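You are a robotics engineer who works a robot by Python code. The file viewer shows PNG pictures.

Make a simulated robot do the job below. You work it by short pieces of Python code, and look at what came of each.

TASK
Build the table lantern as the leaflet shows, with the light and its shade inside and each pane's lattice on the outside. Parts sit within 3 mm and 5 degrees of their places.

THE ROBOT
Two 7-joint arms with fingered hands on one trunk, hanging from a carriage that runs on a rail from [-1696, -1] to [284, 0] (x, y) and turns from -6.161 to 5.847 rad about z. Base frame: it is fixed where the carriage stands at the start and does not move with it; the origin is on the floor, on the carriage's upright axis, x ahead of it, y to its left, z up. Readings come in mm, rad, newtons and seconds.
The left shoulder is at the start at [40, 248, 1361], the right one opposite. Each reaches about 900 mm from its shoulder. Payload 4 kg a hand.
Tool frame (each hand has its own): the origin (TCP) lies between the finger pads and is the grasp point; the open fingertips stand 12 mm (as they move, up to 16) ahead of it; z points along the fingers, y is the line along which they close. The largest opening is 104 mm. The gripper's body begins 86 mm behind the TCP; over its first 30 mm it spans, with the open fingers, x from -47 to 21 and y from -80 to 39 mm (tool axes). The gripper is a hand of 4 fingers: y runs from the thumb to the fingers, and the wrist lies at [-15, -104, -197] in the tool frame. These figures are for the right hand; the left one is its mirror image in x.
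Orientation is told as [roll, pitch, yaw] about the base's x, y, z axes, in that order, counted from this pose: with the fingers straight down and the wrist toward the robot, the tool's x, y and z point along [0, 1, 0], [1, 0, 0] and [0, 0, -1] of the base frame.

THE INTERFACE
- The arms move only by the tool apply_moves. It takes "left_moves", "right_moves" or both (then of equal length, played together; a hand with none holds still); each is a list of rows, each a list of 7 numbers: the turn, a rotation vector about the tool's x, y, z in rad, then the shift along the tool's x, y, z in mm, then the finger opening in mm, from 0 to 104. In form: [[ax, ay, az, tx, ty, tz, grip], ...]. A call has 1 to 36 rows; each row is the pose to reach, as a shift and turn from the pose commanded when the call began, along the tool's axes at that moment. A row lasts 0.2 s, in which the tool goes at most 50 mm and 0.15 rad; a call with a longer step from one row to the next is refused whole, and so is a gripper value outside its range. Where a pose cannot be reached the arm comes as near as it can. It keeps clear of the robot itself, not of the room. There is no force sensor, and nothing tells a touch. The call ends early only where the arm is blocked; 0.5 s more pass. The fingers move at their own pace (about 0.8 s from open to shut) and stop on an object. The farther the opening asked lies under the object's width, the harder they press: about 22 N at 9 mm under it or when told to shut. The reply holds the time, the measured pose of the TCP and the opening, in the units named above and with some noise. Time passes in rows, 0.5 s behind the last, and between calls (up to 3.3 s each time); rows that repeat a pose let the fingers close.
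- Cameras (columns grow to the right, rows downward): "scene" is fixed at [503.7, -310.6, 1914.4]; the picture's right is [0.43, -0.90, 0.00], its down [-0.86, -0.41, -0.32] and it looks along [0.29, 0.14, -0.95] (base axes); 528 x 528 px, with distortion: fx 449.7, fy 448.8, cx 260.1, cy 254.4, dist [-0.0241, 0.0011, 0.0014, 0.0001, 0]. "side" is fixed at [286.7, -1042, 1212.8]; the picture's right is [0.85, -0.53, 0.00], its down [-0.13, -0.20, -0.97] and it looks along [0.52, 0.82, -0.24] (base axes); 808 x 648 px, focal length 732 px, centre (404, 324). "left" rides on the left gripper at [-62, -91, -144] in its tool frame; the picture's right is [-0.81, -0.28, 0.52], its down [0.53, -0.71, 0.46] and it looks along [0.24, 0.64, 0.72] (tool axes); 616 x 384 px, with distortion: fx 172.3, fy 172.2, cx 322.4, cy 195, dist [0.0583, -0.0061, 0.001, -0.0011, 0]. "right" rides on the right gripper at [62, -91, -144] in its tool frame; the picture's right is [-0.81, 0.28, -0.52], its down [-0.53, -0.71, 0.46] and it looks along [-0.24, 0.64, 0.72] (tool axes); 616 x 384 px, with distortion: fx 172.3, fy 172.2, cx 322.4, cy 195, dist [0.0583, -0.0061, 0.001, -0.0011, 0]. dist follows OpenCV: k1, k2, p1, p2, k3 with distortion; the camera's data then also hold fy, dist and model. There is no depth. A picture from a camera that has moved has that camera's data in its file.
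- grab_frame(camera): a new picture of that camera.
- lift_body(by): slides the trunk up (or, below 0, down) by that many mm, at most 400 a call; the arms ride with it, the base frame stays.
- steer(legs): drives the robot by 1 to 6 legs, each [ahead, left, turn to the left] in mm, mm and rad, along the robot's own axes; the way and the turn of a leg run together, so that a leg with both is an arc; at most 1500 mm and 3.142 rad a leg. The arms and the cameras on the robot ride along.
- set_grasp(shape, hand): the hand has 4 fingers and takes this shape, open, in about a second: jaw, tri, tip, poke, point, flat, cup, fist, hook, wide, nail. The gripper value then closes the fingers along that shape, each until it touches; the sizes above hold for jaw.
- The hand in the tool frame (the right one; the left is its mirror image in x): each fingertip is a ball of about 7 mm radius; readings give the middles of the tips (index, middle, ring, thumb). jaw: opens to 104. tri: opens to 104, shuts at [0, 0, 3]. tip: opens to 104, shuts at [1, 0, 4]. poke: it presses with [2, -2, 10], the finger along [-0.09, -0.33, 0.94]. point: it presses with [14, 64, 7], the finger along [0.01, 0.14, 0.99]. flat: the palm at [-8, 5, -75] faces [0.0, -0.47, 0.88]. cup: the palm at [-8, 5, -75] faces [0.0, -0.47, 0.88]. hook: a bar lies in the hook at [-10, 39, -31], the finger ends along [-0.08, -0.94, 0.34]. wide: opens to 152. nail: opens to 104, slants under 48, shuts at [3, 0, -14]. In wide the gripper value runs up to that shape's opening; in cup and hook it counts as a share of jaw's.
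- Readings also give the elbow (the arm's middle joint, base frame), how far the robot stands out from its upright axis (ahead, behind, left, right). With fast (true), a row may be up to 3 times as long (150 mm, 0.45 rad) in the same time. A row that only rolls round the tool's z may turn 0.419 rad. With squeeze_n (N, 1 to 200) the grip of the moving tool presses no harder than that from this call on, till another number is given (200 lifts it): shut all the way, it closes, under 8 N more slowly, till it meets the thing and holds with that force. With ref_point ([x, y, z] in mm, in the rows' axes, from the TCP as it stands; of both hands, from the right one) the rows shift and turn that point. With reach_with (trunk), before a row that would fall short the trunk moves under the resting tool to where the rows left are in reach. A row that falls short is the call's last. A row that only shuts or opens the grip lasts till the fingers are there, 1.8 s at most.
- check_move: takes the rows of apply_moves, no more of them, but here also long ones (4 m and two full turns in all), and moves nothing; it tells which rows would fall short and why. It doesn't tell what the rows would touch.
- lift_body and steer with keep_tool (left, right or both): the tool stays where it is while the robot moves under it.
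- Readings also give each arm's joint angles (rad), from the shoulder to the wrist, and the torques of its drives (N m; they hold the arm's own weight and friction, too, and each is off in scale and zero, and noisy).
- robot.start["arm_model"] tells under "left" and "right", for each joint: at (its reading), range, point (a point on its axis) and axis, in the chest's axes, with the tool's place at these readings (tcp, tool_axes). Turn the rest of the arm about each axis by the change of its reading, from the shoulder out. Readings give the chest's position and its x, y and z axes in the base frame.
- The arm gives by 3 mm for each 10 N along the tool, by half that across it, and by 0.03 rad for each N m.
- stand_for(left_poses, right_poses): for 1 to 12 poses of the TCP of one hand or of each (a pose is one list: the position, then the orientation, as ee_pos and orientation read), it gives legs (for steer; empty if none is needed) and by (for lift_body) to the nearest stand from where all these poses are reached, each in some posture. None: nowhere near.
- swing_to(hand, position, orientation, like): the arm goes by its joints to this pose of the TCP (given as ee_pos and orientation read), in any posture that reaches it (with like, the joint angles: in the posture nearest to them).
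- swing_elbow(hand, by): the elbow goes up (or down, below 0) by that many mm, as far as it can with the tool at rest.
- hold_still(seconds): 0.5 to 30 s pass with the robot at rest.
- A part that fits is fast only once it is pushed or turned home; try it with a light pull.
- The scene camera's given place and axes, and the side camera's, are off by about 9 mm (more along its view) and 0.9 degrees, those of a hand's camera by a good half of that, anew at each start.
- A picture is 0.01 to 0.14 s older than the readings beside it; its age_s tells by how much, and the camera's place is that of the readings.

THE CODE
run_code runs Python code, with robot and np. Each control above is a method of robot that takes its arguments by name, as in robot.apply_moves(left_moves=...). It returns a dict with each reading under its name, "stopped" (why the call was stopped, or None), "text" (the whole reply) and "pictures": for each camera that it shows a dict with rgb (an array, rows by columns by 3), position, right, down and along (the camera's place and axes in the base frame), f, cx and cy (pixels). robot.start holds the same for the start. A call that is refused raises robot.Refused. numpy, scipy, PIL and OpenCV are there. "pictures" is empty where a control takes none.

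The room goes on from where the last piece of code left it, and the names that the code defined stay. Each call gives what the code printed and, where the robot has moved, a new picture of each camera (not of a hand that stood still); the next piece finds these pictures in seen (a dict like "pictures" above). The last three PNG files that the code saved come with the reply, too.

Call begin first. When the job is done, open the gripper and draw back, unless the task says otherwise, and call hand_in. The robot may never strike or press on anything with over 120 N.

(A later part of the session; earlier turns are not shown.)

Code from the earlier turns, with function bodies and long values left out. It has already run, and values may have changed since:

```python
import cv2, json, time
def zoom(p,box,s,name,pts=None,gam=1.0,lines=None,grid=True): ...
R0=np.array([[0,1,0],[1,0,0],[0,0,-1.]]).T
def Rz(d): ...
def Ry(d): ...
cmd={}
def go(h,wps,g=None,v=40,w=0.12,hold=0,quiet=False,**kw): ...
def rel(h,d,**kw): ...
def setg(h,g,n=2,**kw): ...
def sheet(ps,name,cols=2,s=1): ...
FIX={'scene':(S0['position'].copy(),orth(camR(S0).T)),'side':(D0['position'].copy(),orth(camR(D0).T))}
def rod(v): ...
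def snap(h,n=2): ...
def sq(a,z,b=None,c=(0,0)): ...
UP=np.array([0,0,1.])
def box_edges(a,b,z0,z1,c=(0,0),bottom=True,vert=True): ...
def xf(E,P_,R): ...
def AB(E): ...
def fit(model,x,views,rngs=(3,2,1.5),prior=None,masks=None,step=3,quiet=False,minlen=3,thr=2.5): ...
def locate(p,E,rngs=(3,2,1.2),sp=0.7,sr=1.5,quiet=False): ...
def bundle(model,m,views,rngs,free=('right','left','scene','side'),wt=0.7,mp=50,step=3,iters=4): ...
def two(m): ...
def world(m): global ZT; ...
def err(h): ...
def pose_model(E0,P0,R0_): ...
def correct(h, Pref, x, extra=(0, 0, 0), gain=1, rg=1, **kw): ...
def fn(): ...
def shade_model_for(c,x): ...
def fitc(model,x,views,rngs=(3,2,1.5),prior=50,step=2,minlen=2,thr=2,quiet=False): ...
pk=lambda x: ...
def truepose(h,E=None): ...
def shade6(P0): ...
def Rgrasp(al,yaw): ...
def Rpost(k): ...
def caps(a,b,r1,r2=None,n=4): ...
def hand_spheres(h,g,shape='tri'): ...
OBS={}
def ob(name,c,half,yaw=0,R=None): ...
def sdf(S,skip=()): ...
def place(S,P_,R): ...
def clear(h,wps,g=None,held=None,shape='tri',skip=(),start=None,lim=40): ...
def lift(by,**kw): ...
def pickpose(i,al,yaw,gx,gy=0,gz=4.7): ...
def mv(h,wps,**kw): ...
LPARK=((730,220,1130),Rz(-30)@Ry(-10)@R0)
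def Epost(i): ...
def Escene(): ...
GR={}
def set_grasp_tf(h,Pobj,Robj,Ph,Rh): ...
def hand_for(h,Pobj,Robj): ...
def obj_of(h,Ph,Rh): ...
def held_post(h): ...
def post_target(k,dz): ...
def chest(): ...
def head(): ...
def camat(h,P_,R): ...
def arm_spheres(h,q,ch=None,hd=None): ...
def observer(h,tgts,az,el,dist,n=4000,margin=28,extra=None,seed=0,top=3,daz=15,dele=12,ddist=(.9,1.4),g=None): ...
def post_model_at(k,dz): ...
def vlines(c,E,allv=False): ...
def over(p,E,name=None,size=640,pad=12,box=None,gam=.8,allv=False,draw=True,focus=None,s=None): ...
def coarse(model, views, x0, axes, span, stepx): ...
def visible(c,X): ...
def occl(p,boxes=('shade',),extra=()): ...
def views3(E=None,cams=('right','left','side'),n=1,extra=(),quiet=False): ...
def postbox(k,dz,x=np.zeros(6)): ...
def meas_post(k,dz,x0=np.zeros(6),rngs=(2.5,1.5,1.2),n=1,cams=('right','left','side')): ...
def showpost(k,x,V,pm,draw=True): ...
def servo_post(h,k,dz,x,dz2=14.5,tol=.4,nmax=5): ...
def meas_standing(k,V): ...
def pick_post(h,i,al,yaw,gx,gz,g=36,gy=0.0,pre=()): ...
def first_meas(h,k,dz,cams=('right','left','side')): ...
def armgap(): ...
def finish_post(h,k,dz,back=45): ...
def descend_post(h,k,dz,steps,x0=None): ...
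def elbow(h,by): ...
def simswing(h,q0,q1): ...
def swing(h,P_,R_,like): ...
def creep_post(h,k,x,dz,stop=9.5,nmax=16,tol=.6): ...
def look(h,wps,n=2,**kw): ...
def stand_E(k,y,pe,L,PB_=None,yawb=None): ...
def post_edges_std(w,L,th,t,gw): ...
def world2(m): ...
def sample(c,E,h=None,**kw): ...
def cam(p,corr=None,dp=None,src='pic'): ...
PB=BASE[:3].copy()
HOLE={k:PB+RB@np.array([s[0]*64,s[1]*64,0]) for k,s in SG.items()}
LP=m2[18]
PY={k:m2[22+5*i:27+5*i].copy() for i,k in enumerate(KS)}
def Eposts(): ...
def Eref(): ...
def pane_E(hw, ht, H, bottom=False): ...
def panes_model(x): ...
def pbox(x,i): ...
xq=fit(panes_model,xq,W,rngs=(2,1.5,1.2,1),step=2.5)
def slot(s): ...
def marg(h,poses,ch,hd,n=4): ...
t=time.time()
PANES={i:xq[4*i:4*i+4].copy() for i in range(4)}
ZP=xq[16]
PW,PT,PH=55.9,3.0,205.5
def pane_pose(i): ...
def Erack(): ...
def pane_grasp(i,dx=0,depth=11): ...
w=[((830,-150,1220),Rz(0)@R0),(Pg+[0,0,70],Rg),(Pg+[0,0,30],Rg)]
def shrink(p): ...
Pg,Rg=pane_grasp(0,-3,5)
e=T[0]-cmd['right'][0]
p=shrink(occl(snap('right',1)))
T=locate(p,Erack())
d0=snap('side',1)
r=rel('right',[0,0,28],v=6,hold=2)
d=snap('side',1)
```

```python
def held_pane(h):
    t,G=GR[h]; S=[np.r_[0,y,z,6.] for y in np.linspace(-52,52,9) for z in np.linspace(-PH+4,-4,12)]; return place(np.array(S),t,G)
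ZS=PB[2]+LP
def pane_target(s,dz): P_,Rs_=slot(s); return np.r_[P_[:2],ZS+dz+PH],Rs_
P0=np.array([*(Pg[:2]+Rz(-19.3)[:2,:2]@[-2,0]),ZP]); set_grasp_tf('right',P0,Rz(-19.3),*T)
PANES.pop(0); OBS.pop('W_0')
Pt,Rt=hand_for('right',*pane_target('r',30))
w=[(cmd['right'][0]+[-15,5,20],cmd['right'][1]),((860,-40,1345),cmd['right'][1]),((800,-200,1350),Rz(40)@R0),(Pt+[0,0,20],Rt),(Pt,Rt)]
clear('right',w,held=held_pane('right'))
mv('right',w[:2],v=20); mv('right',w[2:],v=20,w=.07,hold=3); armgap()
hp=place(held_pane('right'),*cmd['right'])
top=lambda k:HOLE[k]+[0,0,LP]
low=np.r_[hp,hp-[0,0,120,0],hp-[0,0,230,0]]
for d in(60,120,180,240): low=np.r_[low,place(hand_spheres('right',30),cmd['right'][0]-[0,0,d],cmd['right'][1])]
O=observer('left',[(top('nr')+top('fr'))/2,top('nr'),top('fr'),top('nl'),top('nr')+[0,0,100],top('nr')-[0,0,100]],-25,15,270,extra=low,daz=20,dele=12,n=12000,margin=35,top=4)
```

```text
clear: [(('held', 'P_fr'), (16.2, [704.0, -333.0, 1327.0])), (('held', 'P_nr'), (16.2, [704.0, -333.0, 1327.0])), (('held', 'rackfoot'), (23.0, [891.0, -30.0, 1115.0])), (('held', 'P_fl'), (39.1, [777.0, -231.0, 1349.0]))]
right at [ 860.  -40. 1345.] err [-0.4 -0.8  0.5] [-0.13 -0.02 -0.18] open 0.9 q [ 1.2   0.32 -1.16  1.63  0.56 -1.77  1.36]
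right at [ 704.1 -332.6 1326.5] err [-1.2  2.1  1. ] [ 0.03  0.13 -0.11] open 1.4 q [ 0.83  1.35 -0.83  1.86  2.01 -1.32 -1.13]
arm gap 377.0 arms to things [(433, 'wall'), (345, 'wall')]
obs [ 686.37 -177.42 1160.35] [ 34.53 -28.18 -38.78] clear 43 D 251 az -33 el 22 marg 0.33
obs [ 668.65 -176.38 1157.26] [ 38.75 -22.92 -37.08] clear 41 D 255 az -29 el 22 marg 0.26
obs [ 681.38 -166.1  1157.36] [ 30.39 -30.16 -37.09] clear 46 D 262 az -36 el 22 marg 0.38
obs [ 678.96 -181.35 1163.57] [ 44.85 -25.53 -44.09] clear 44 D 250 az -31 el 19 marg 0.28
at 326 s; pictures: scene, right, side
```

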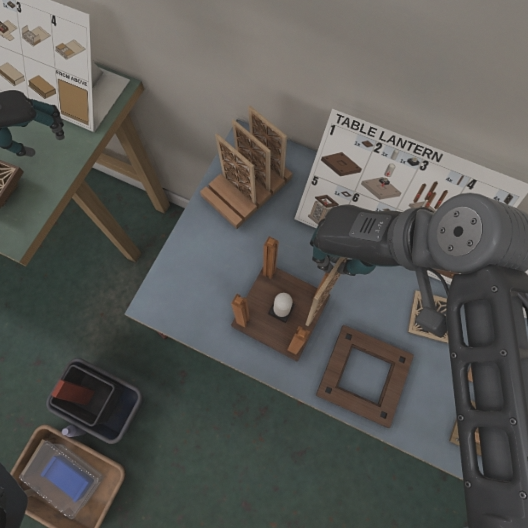

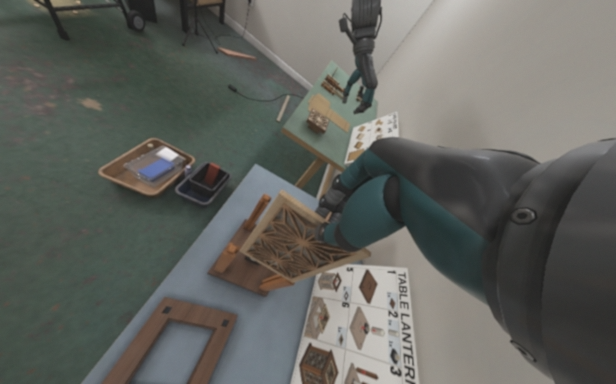

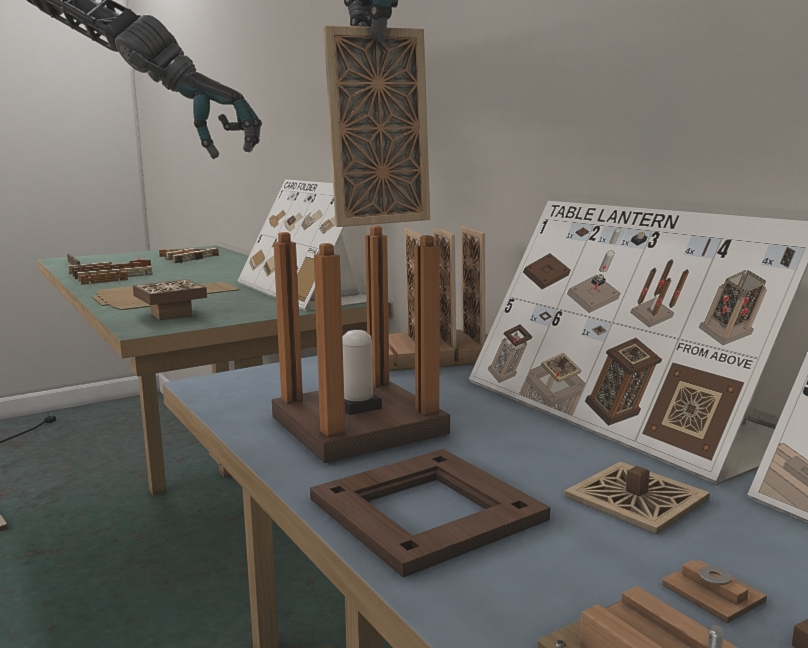

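```python
wl=[((700,0,1200),O[0][1]),O[0]]; clear('left',wl); mv('left',wl,hold=2); armgap()
def pane_full(hw,ht,H): return xf(box_edges(ht,hw,0,H),np.zeros(3),np.eye(3))+[(A,B,-UP,n) for A,B,n in sq(ht,0,hw)]*0
def pane_model_at(s,dz,dims=None):
    P_,Rs_=slot(s); P0=np.r_[P_[:2],ZS+dz]
    # x: normal (inward), along width, up (slot frame); turns about the slot frame's axes, in degrees
    return lambda x: xf(pane_full(*((PW,PT,PH) if len(x)==6 else x[6:9])),P0+Rs_@x[:3],Rs_@rod(np.radians(x[3:6])))
def panebox(s,dz,x):
    P_,Rs_=slot(s); R=Rs_@rod(np.radians(x[3:6])); return (np.r_[P_[:2],ZS+dz]+Rs_@x[:3]+R@[0,0,PH/2],R,np.array([3,PW,PH/2]))
def pviews(s,dz,x,cams=('right','left','side','scene'),n=1,quiet=True):
    V=[]
    for h in cams:
        p=shrink(occl(snap(h,n))); keep=list(p['obox']); p['obox']=keep+[panebox(s,dz,x)]
        if h not in FIX: locate(p,Eref(),quiet=quiet)
        p['obox']=[(c,R,hf+1.8) for c,R,hf in keep]; V.append(p)
    return V
V=pviews('r',30,np.zeros(6),n=2,quiet=False); pm=pane_model_at('r',30)
sheet([over(p,pm(np.zeros(6))+Eposts(),size=700) for p in V],fn())
```

```text
clear: []
left at [ 686.37 -177.42 1160.35] err [-4.37 -1.78 -0.55] [-0.18  0.06 -0.16] open 43.8 q [ 0.9  -0.1  -1.89  1.54 -0.37 -1.57  1.24]
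arm gap 135.0 arms to things [(175, 'P_nl'), (345, 'wall')]
true-cmd [-0.35  1.8   0.6 ] [ 1.18  2.4  -3.81] meas-cmd [-0.63  1.85  0.48] n 277 med 0.17
true-cmd [-2.41 -1.98 -2.02] [-2.8  -1.16  0.6 ] meas-cmd [-4.16 -1.56 -1.39] n 848 med 0.17
at 329 s; pictures: scene, left, side, v36.png
```

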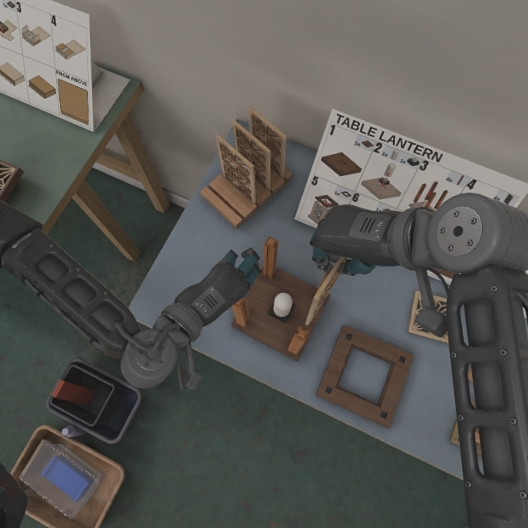

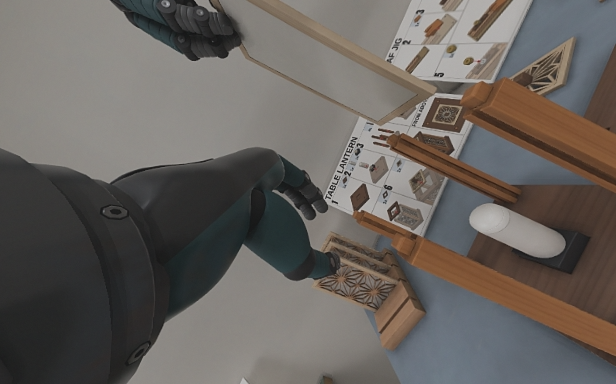

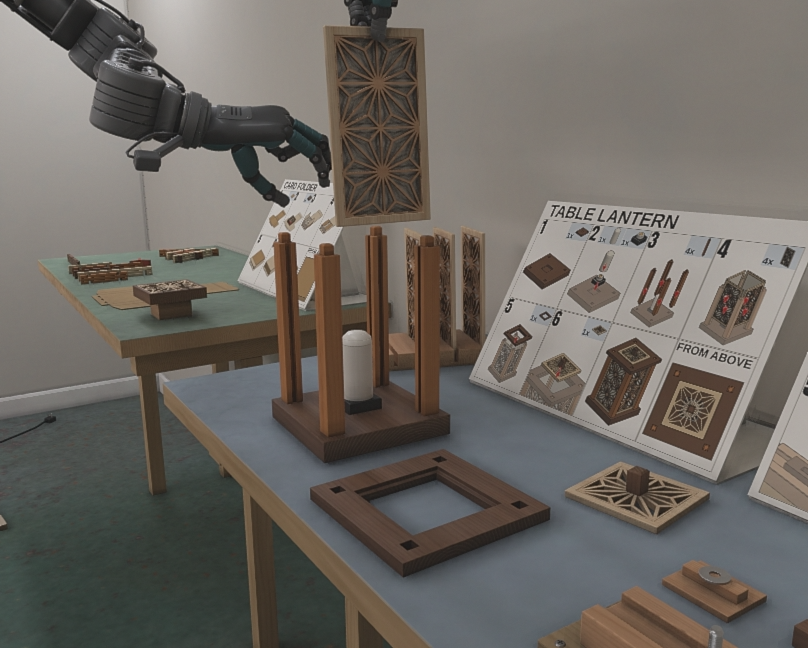

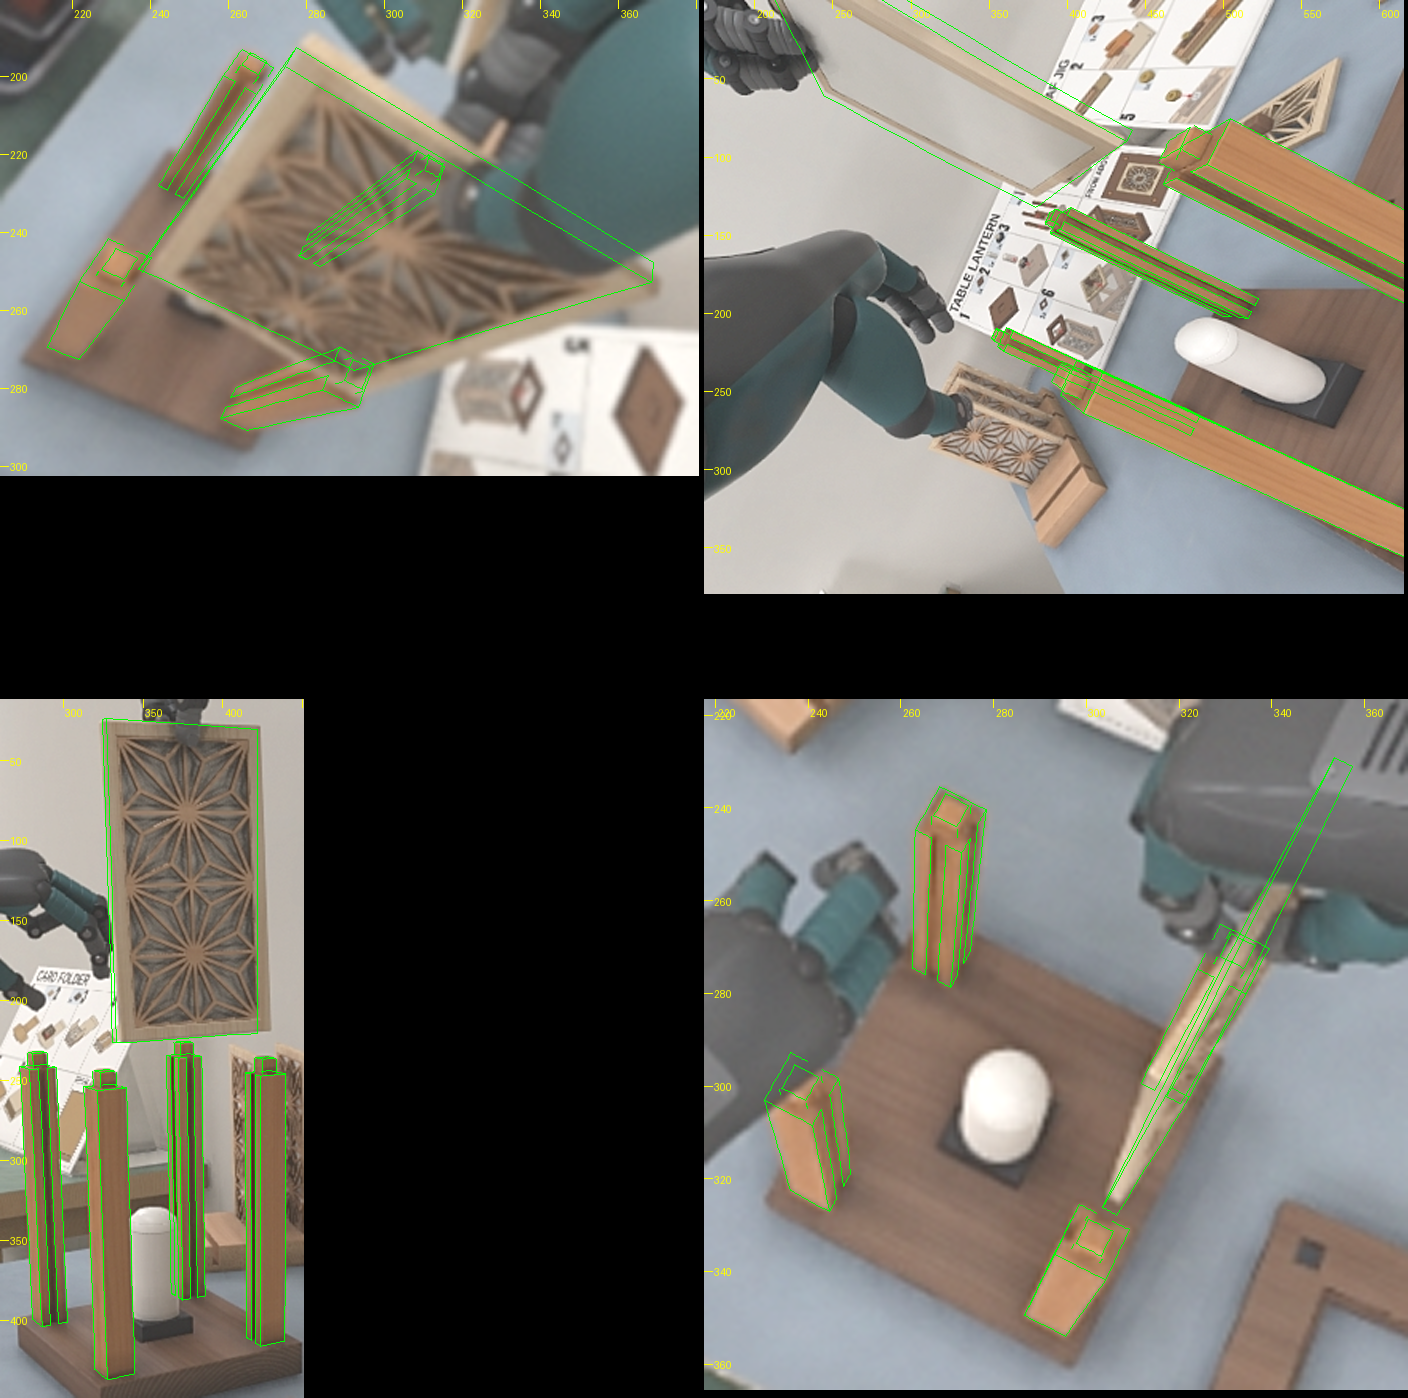

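```python
def pane_first(s,dz,V):
    pm=pane_model_at(s,dz)
    def tox(y): return np.array([y[0],y[1],y[5],np.degrees((y[1]-y[4])/200),-np.degrees((y[0]-y[3])/200),y[2]])
    y=coarse(lambda y:pm(tox(y)),V,np.zeros(6),(0,2,3),(14,12,3),(2,2,1.5))
    y=coarse(lambda y:pm(tox(y)),V,y,(1,4,5),(8,3,3),(1.3,1.5,1.5))
    y=coarse(lambda y:pm(tox(y)),V,y,(0,2,3,1),(2,2,1.5,1.3),(1,1,.75,1.3)); print('coarse',tox(y))
    return fit(pm,tox(y),V,rngs=(3,2,1.5,1.2),step=3)
x=pane_first('r',30,V)
x9=fit(pm,np.r_[x,PW,PT,PH],V,rngs=(2,1.5,1.2))
def showpane(V,E,s,size=620,draw=True):
    P_,Rs_=slot(s); f=[np.r_[P_[:2],ZS]+Rs_@[0,a,b] for a in(-78,78) for b in(-12,50)]
    sheet([over(p,E,size=size) for p in V[:3]]+[over(p,E+Eposts(),size=size,focus=f,pad=5,draw=draw) for p in V[1:]],fn(),cols=3)
showpane(V,pm(x9),'r')
```

```text
coarse [-6.   -4.1   1.5  -1.6   2.15 -6.  ]
fit [-5.58 -4.77  0.8  -1.24  1.95 -5.99] sd [0.04 0.05 0.04 0.02 0.02 0.03] n [92, 208, 217, 39] med 0.2
fit [ -5.38  -4.8    0.83  -1.22   1.92  -6.    56.14   2.85 205.28] sd [0.04 0.05 0.05 0.02 0.02 0.03 0.03 0.02 0.08] n [93, 208, 218, 39] med 0.15
at 329 s; pictures: v37.png
```

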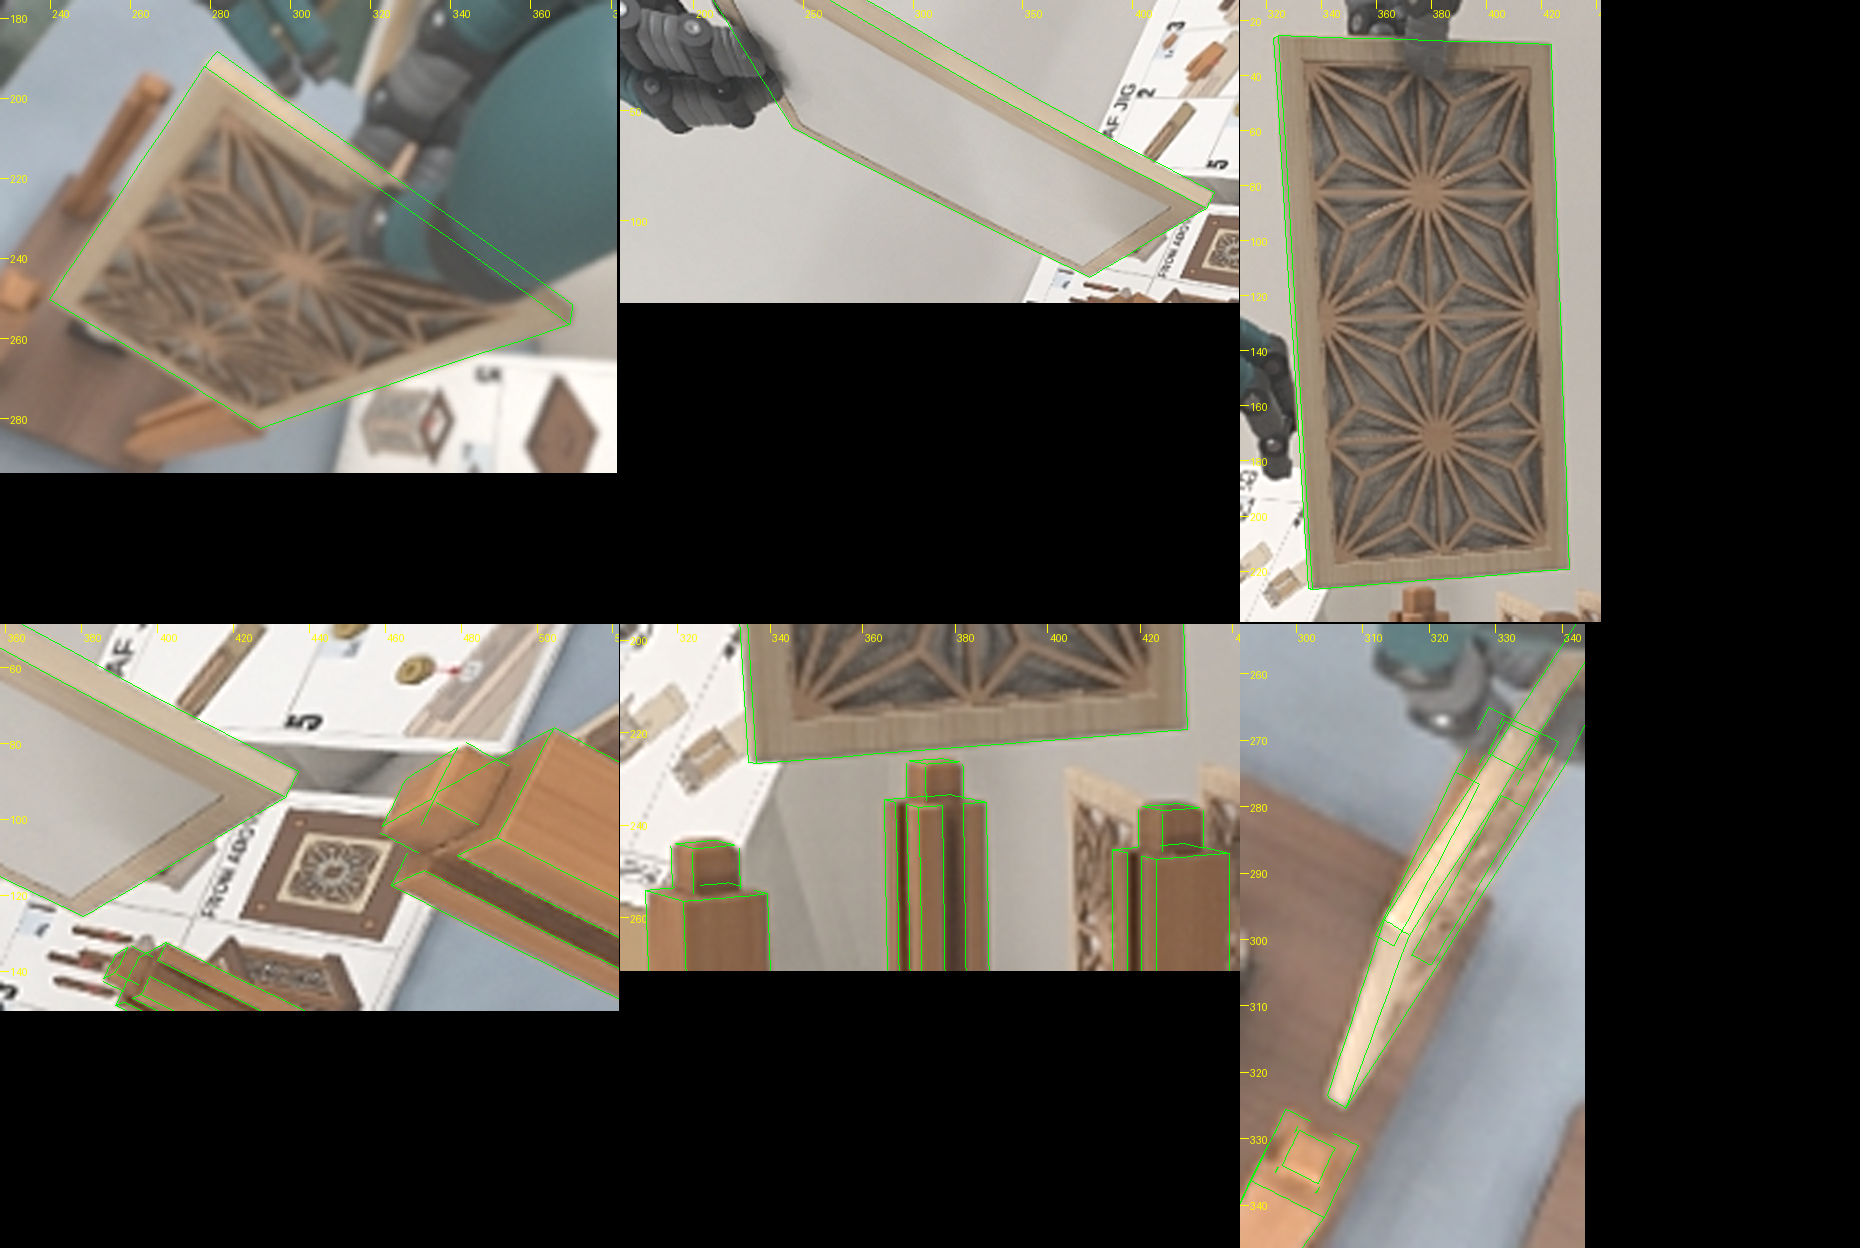

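```python
PW,PT,PH=56.1,2.9,205.3
SIDES=dict(n=('nl','nr'),r=('nr','fr'),f=('fr','fl'),l=('fl','nl'))   # (post at +y of slot frame, post at -y)
def groove_target(s):
    P_,Rs_=slot(s); G=[]
    for k,sg in zip(SIDES[s],(1,-1)):
        y=PY[k]; R=rod(np.radians(y[2:5])); g=HOLE[k]+[y[0],y[1],0]+R@(Rs_@[0,-sg*9.3,LP]); G.append(Rs_.T@(g-P_))
    a,b=G; return np.array([(a[0]+b[0])/2,(a[1]+b[1])/2,0,0,0,-np.degrees((a[0]-b[0])/(a[1]-b[1]))])
def pane_meas(s,dz,x0,rngs=(2.5,1.5,1.2),cams=('right','left','side','scene'),n=1):
    V=pviews(s,dz,x0,cams,n); pm=pane_model_at(s,dz); x=fit(pm,x0,V,rngs=rngs,quiet=True); e=x-groove_target(s)
    print('z %.1f'%(dz+x[2]),'corners n %.2f %.2f'%(e[0]-54*np.radians(e[5]),e[0]+54*np.radians(e[5])),'along %.2f'%e[1],'rot',e[3:]); return x,e,V,pm
def pane_corr(h,s,dz,e,dz2,gain=.85,rg=(.8,.8,.8),**kw):
    P_,Rs_=slot(s); y=np.r_[Rs_@(e[:3]*[gain,gain,1]),Rs_@(e[3:]*np.array(rg))]
    Pc,Rc=cmd[h]; dR=rod(-np.radians(y[3:])); Po=np.r_[P_[:2],ZS+dz]+Rs_@e[:3]
    kw.setdefault('v',3); kw.setdefault('w',.015); kw.setdefault('hold',2)
    return go(h,[(Po+dR@(Pc-Po)-y[:3]+[0,0,dz2-dz],dR@Rc)],quiet=True,**kw)
s='r'; gt=groove_target(s); print(gt)
pane_corr('right',s,30,x-gt,22,gain=1,rg=(1,1,1))
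x,e,V,pm=pane_meas(s,22,gt,rngs=(5,3,2,1.2)); pane_corr('right',s,22,e,16)
x,e,V,pm=pane_meas(s,16,gt,rngs=(3,2,1.2)); pane_corr('right',s,16,e,14,rg=(.5,.5,.8))
x,e,V,pm=pane_meas(s,14,gt,rngs=(3,2,1.2))
showpane(V,pm(x),s)
```

```text
[ 0.47 -0.21  0.    0.    0.    0.01]
z 23.3 corners n -0.45 0.54 along -2.72 rot [-0.22 -0.35  0.52]
z 15.3 corners n -2.30 -2.36 along -0.26 rot [-0.07  0.4  -0.03]
z 14.2 corners n 0.89 0.79 along 1.63 rot [ 0.17  0.02 -0.05]
at 333 s; pictures: scene, right, side, v38.png
```

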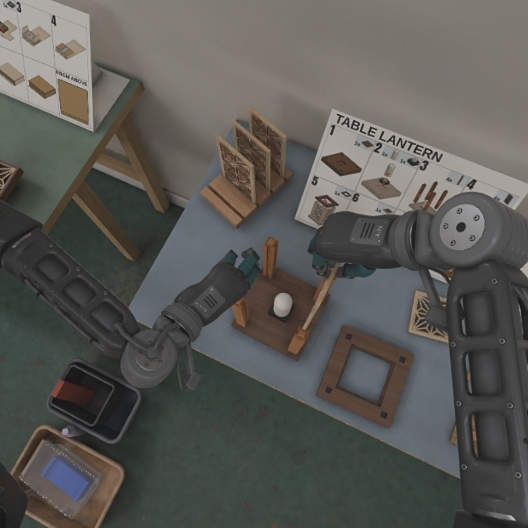

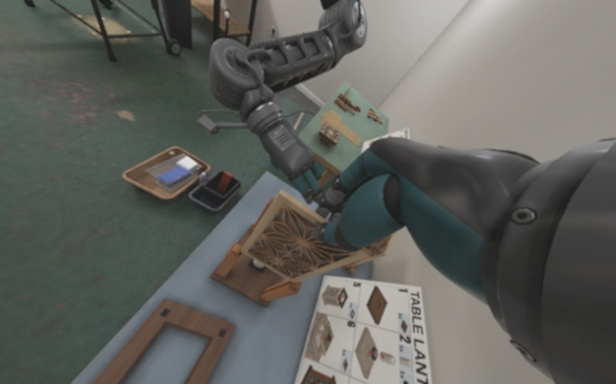

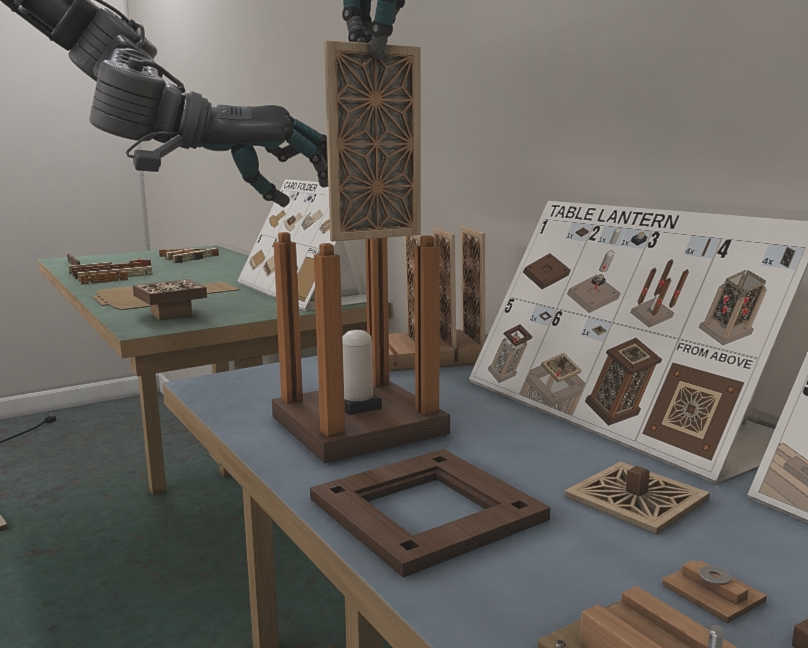

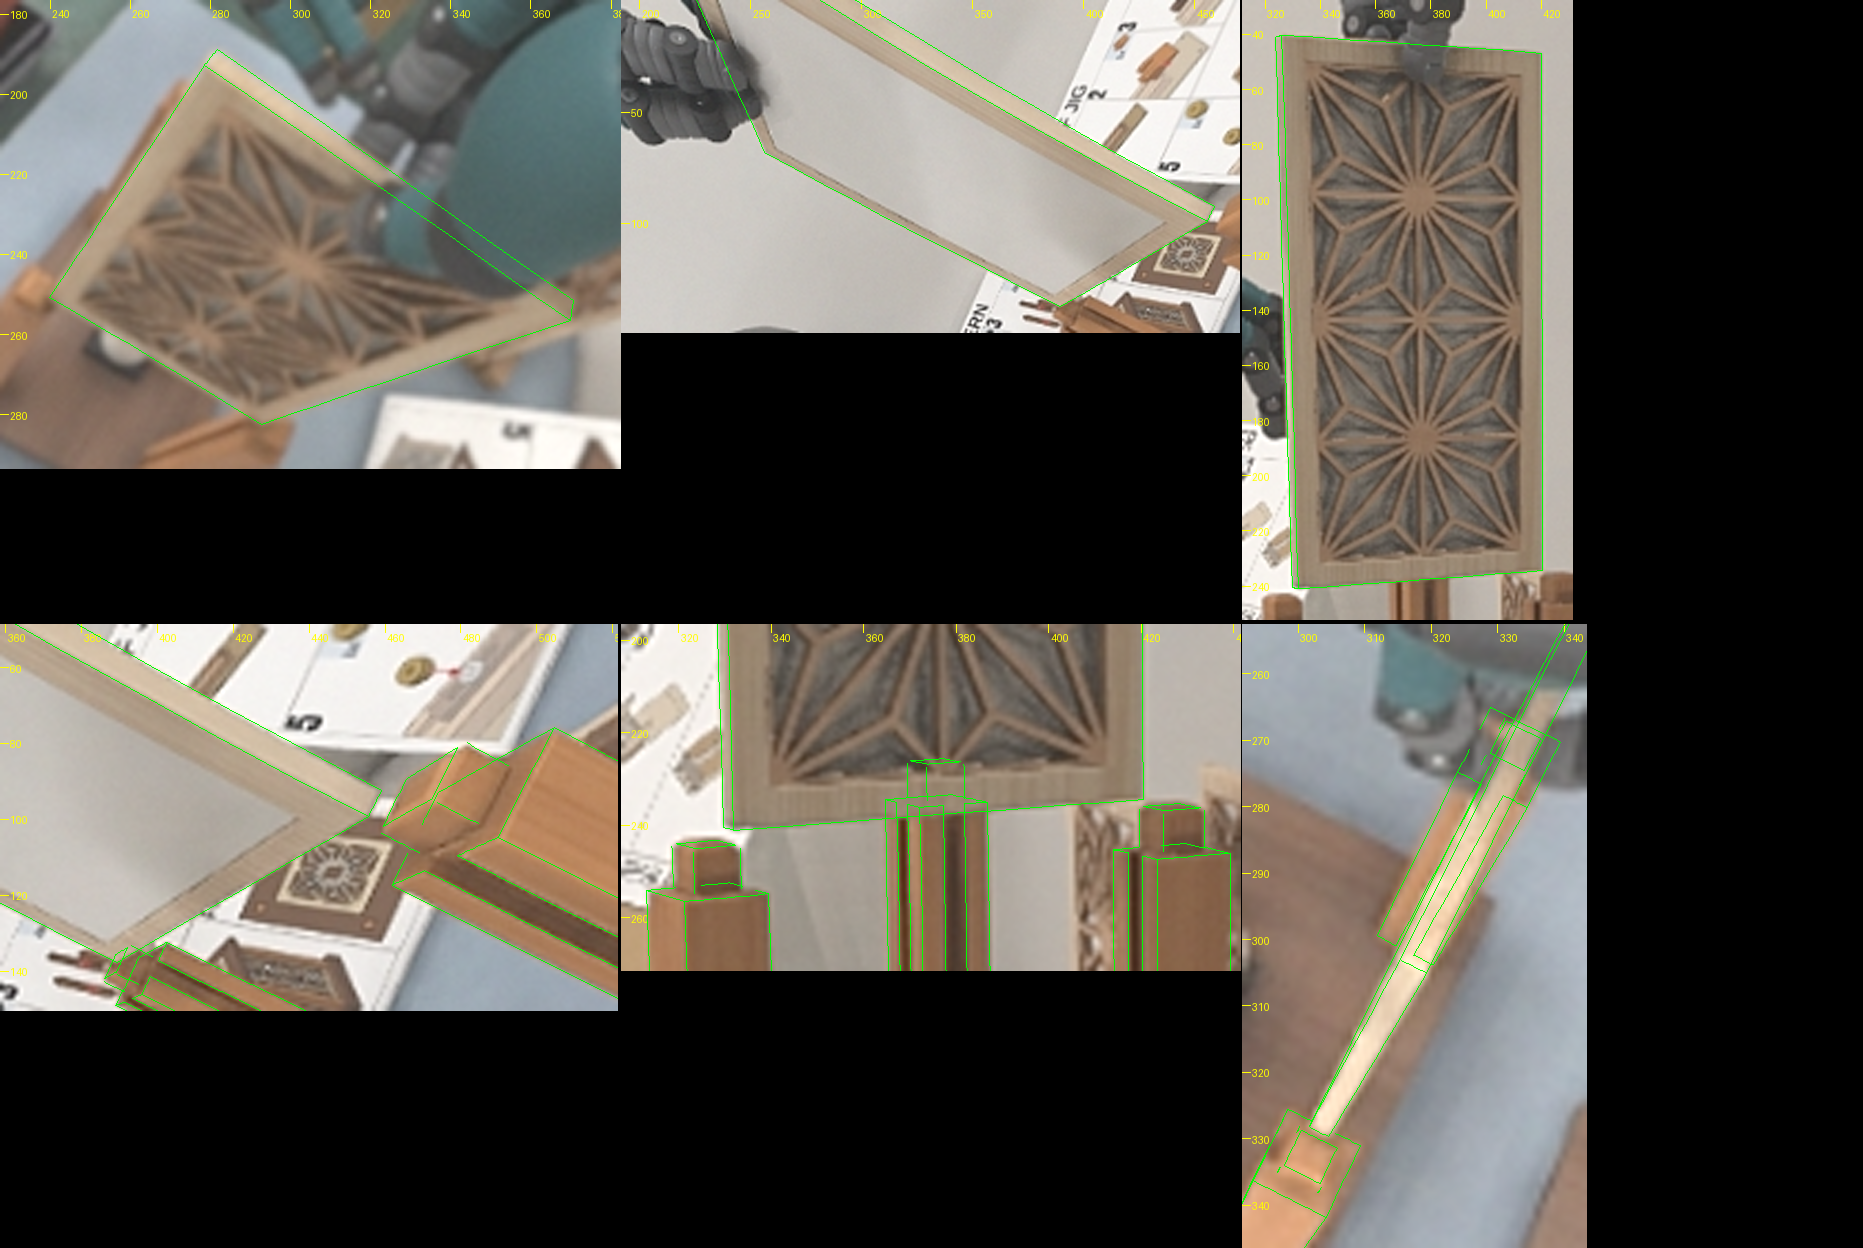

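```python
def creep_pane(h,s,x,dz,stop=-5,nmax=22,cams=('right','left','side','scene')):
    gt=groove_target(s); e=x-gt; stuck=0
    for i in range(nmax):
        z=dz+x[2]; n=abs(e[0])+54*abs(np.radians(e[5])); a=abs(e[1])
        if z<stop: break
        if z>4.2: ok=a<1.0 and n<2; st=min(3.5,z-2.4)
        elif z>-.6: ok=a<.8 and n<.42; st=1.3
        else: ok=True; st=2.5
        z2=z-st if ok else (max(z,1.3) if z<4 else max(z,13.5) if z>11.5 else z)
        ee=e.copy(); ee[2]=0
        if z<=-.6: ee[:]=0
        pane_corr(h,s,z,ee,z2,gain=.45 if ok else .7,rg=(0,0,.6 if abs(e[5])>.12 else 0),v=1.5,hold=1)
        x0=gt+ee*[.4,.4,0,1,1,.5] if z>-.6 else np.r_[x[:2],0,x[3:]]; dz=z2
        x,e,V,pm=pane_meas(s,dz,x0,rngs=(3,2,1.2),cams=cams)
        if ok and x[2]>.75*st and z<3:
            stuck+=1
            if stuck>=3: print('stuck'); break
        elif ok: stuck=0
    return x,e,V,pm,dz+x[2]
x,e,V,pm,z=creep_pane('right',s,x,14); showpane(V,pm(x),s)
```

```text
z 14.0 corners n 0.82 0.72 along 0.19 rot [ 0.14 -0.02 -0.05]
z 11.1 corners n 0.70 0.66 along 0.27 rot [ 0.17  0.   -0.02]
z 8.0 corners n 0.79 0.68 along 0.21 rot [ 0.16 -0.03 -0.06]
z 3.7 corners n -0.72 -0.78 along -1.20 rot [ 0.05  0.04 -0.03]
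z 3.4 corners n -0.01 -0.07 along 0.52 rot [ 0.13 -0.05 -0.03]
z 3.4 corners n -0.14 -0.19 along 0.57 rot [ 0.14 -0.03 -0.03]
z 1.3 corners n 0.62 0.55 along -0.56 rot [ 0.05 -0.11 -0.04]
z 1.3 corners n 0.37 0.24 along -0.42 rot [ 0.11 -0.06 -0.07]
z 0.5 corners n -0.16 -0.21 along 0.62 rot [ 0.14  0.01 -0.03]
z -1.2 corners n -0.25 -0.41 along 0.12 rot [ 0.13 -0.14 -0.08]
z -3.8 corners n -0.28 -0.49 along -0.05 rot [ 0.14 -0.22 -0.11]
z -6.5 corners n -0.23 -0.48 along 0.13 rot [ 0.14 -0.24 -0.14]
at 341 s; pictures: scene, right, side, v39.png
```

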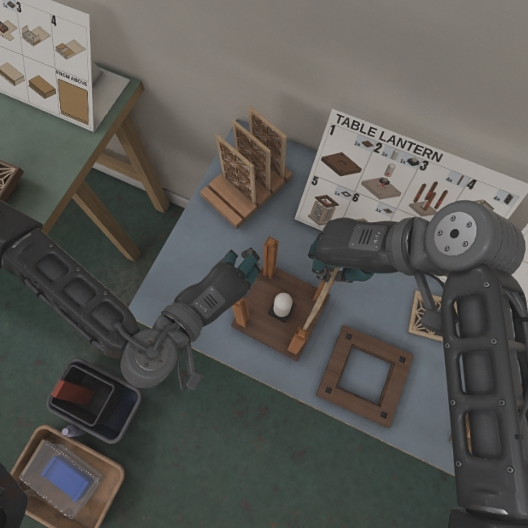

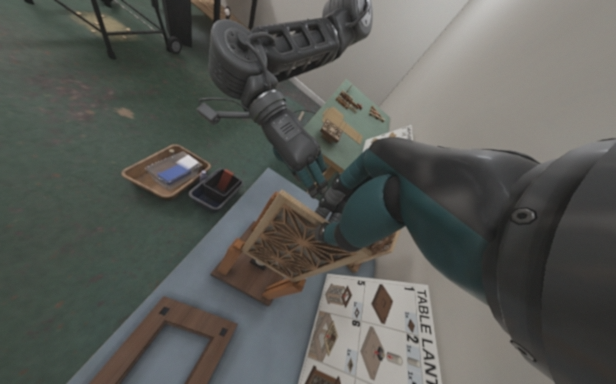

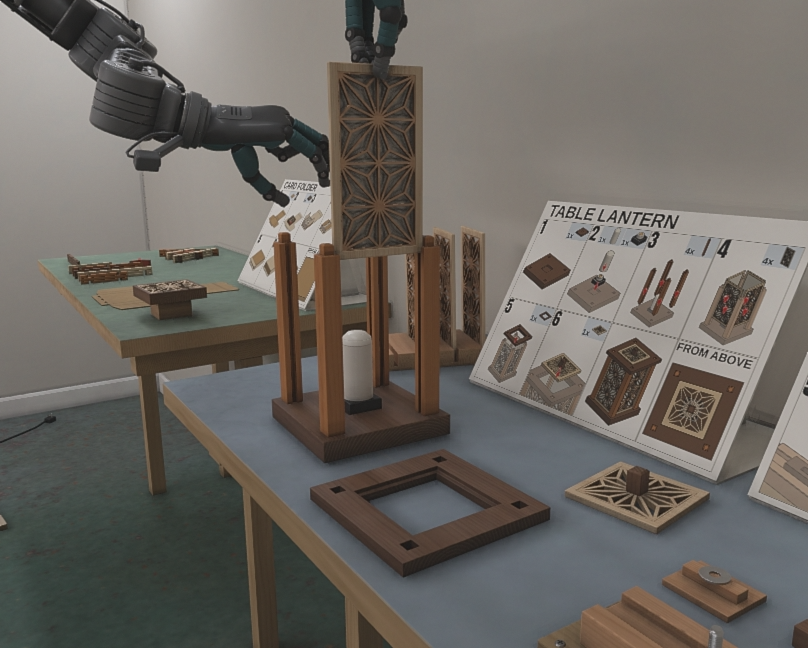

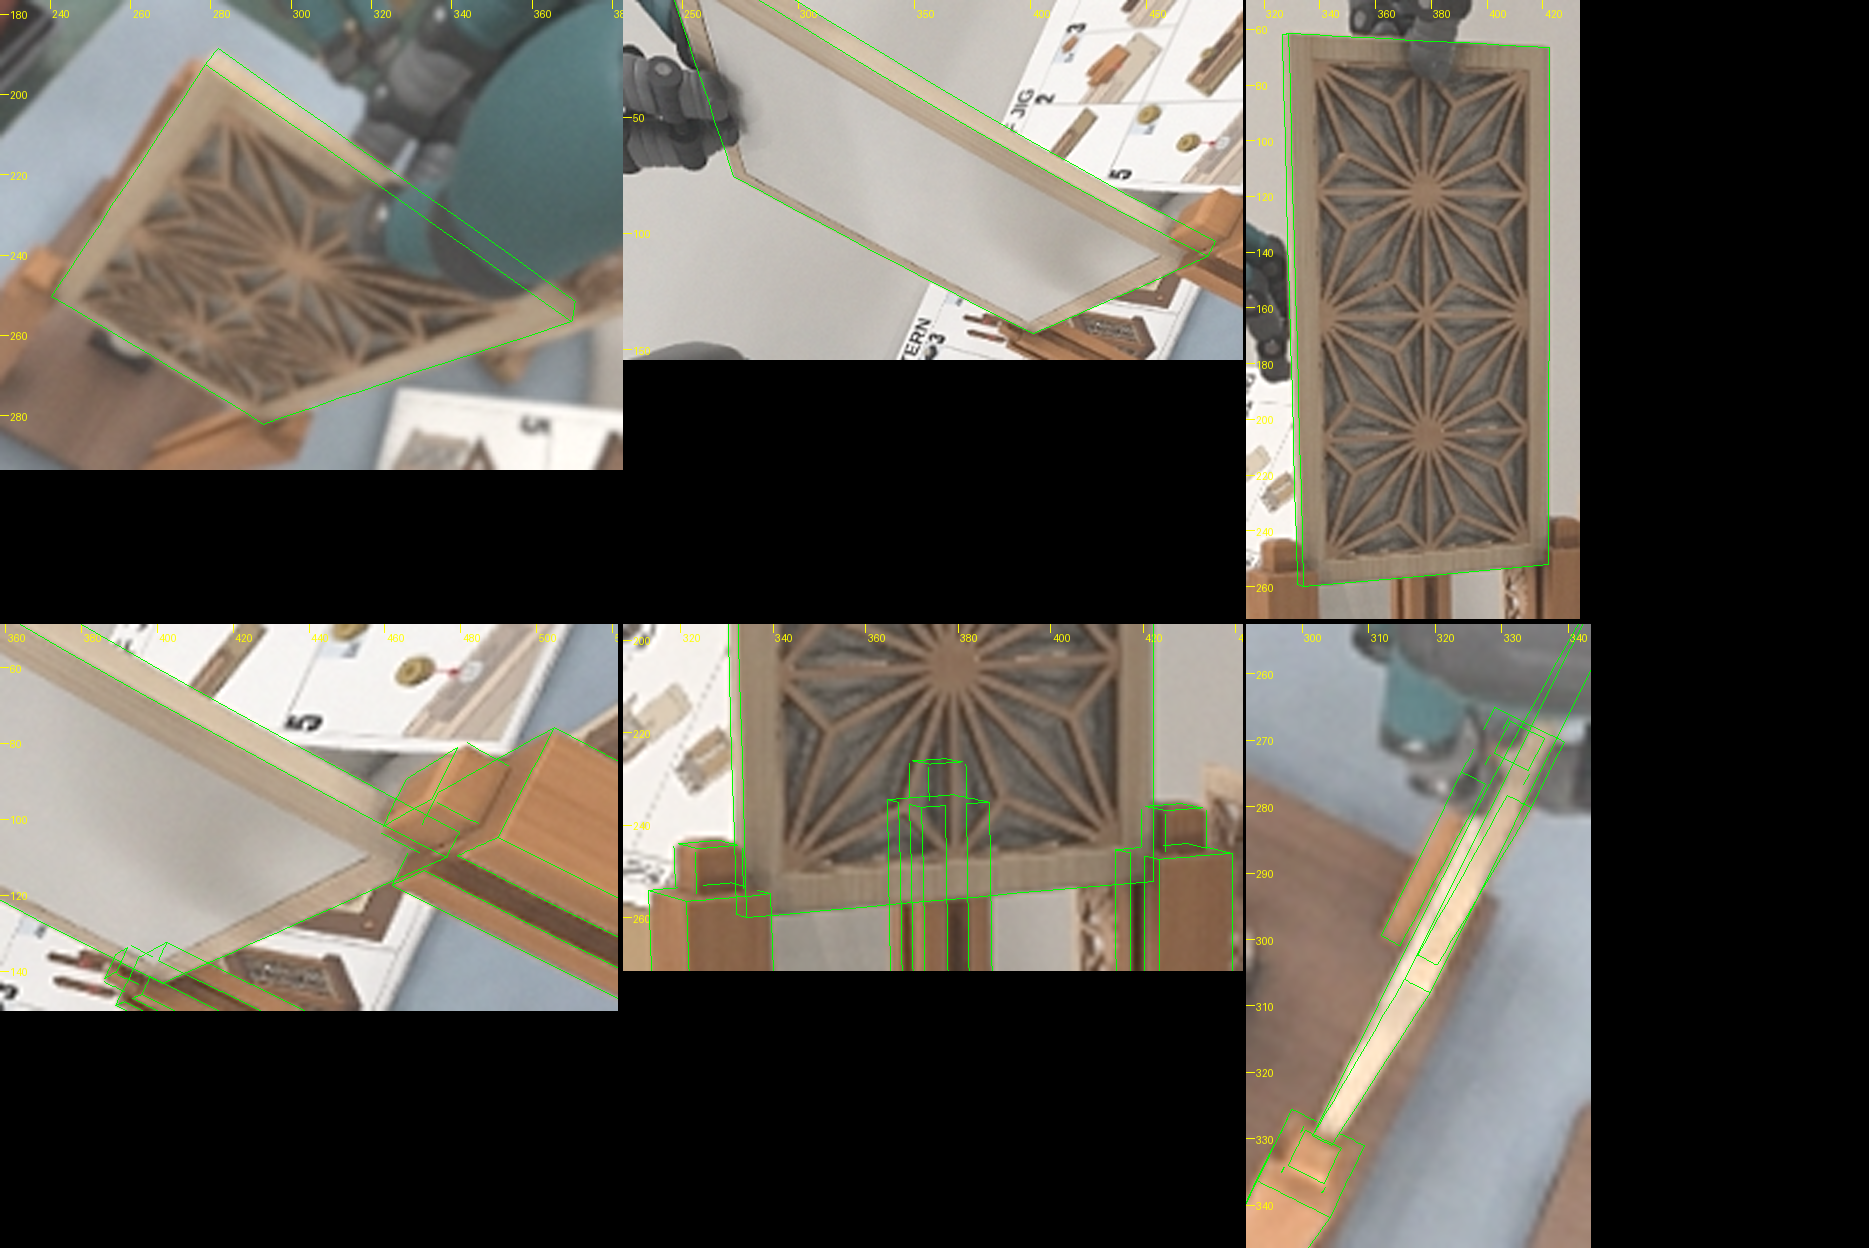

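```python
def slide_pane(h,s,x,z,steps,cams=('right','left','side','scene')):
    gt=groove_target(s); P_,Rs_=slot(s)
    for st in steps:
        e=x-gt; dn=e[0]+PH*np.radians(e[4]); da=e[1]-PH*np.radians(e[3])
        r=rel(h,Rs_@[-.6*dn,-.6*da,-st],v=5,hold=1,quiet=True); z-=st
        x,e,V,pm=pane_meas(s,z,gt.copy(),rngs=(3,2,1.2),cams=cams); print('    top n,along %.2f %.2f'%(e[0]+PH*np.radians(e[4]),e[1]-PH*np.radians(e[3])),'lag %.1f'%x[2],'err',err(h),'tq',r[h+'_joint torques'][:4])
        if x[2]>3.5: print('resisting'); z+=x[2]; break
        z+=x[2]; x[2]=0
    return x,V,pm,z
x[2]=0
x,V,pm,z=slide_pane('right',s,x,z,[10,15,20,25,30,30,30,25]); armgap(); print(z); showpane(V,pm(x),s)
```

```text
z -17.3 corners n 0.20 -0.07 along 0.58 rot [ 0.06 -0.03 -0.15]
    top n,along -0.03 0.35 lag -0.8 err [-0.78 -0.14  0.66] tq [10.68, 8.57, 9.43, 2.0]
z -32.1 corners n 0.11 -0.10 along -0.30 rot [ 0.05  0.24 -0.11]
    top n,along 0.86 -0.48 lag 0.2 err [0.41 0.45 1.06] tq [10.72, 8.64, 9.18, 1.91]
z -51.6 corners n -0.55 -0.26 along -0.48 rot [0.03 0.15 0.15]
    top n,along 0.12 -0.60 lag 0.5 err [-0.28  0.76  1.96] tq [10.59, 8.97, 9.16, 1.76]
z -76.8 corners n -0.72 -0.36 along -0.68 rot [-0.15  0.29  0.19]
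    top n,along 0.50 -0.14 lag -0.2 err [0.08 1.41 0.66] tq [10.88, 8.45, 9.14, 2.19]
z -106.8 corners n -0.67 -0.54 along 0.05 rot [-0.34  0.1   0.07]
    top n,along -0.25 1.28 lag -0.0 err [-0.82  0.31  1.76] tq [10.79, 8.84, 8.97, 1.85]
z -135.6 corners n -0.24 -0.21 along -0.00 rot [0.41 0.12 0.02]
    top n,along 0.20 -1.46 lag 1.2 err [0.01 0.29 2.66] tq [11.75, 9.24, 8.88, 2.17]
z -166.3 corners n 0.04 0.05 along -0.28 rot [0.01 0.06 0.  ]
    top n,along 0.26 -0.32 lag -0.7 err [0.39 1.37 1.46] tq [11.45, 10.21, 8.54, 2.67]
z -192.4 corners n -0.45 0.16 along -1.03 rot [-0.46 -0.07  0.32]
    top n,along -0.40 0.63 lag -1.1 err [-0.02  0.22  1.16] tq [10.98, 9.49, 8.36, 2.64]
arm gap 76.0 arms to things [(176, 'P_nl'), (173, 'P_fr')]
-192.4208245187152
at 352 s; pictures: scene, right, side, v40.png
```

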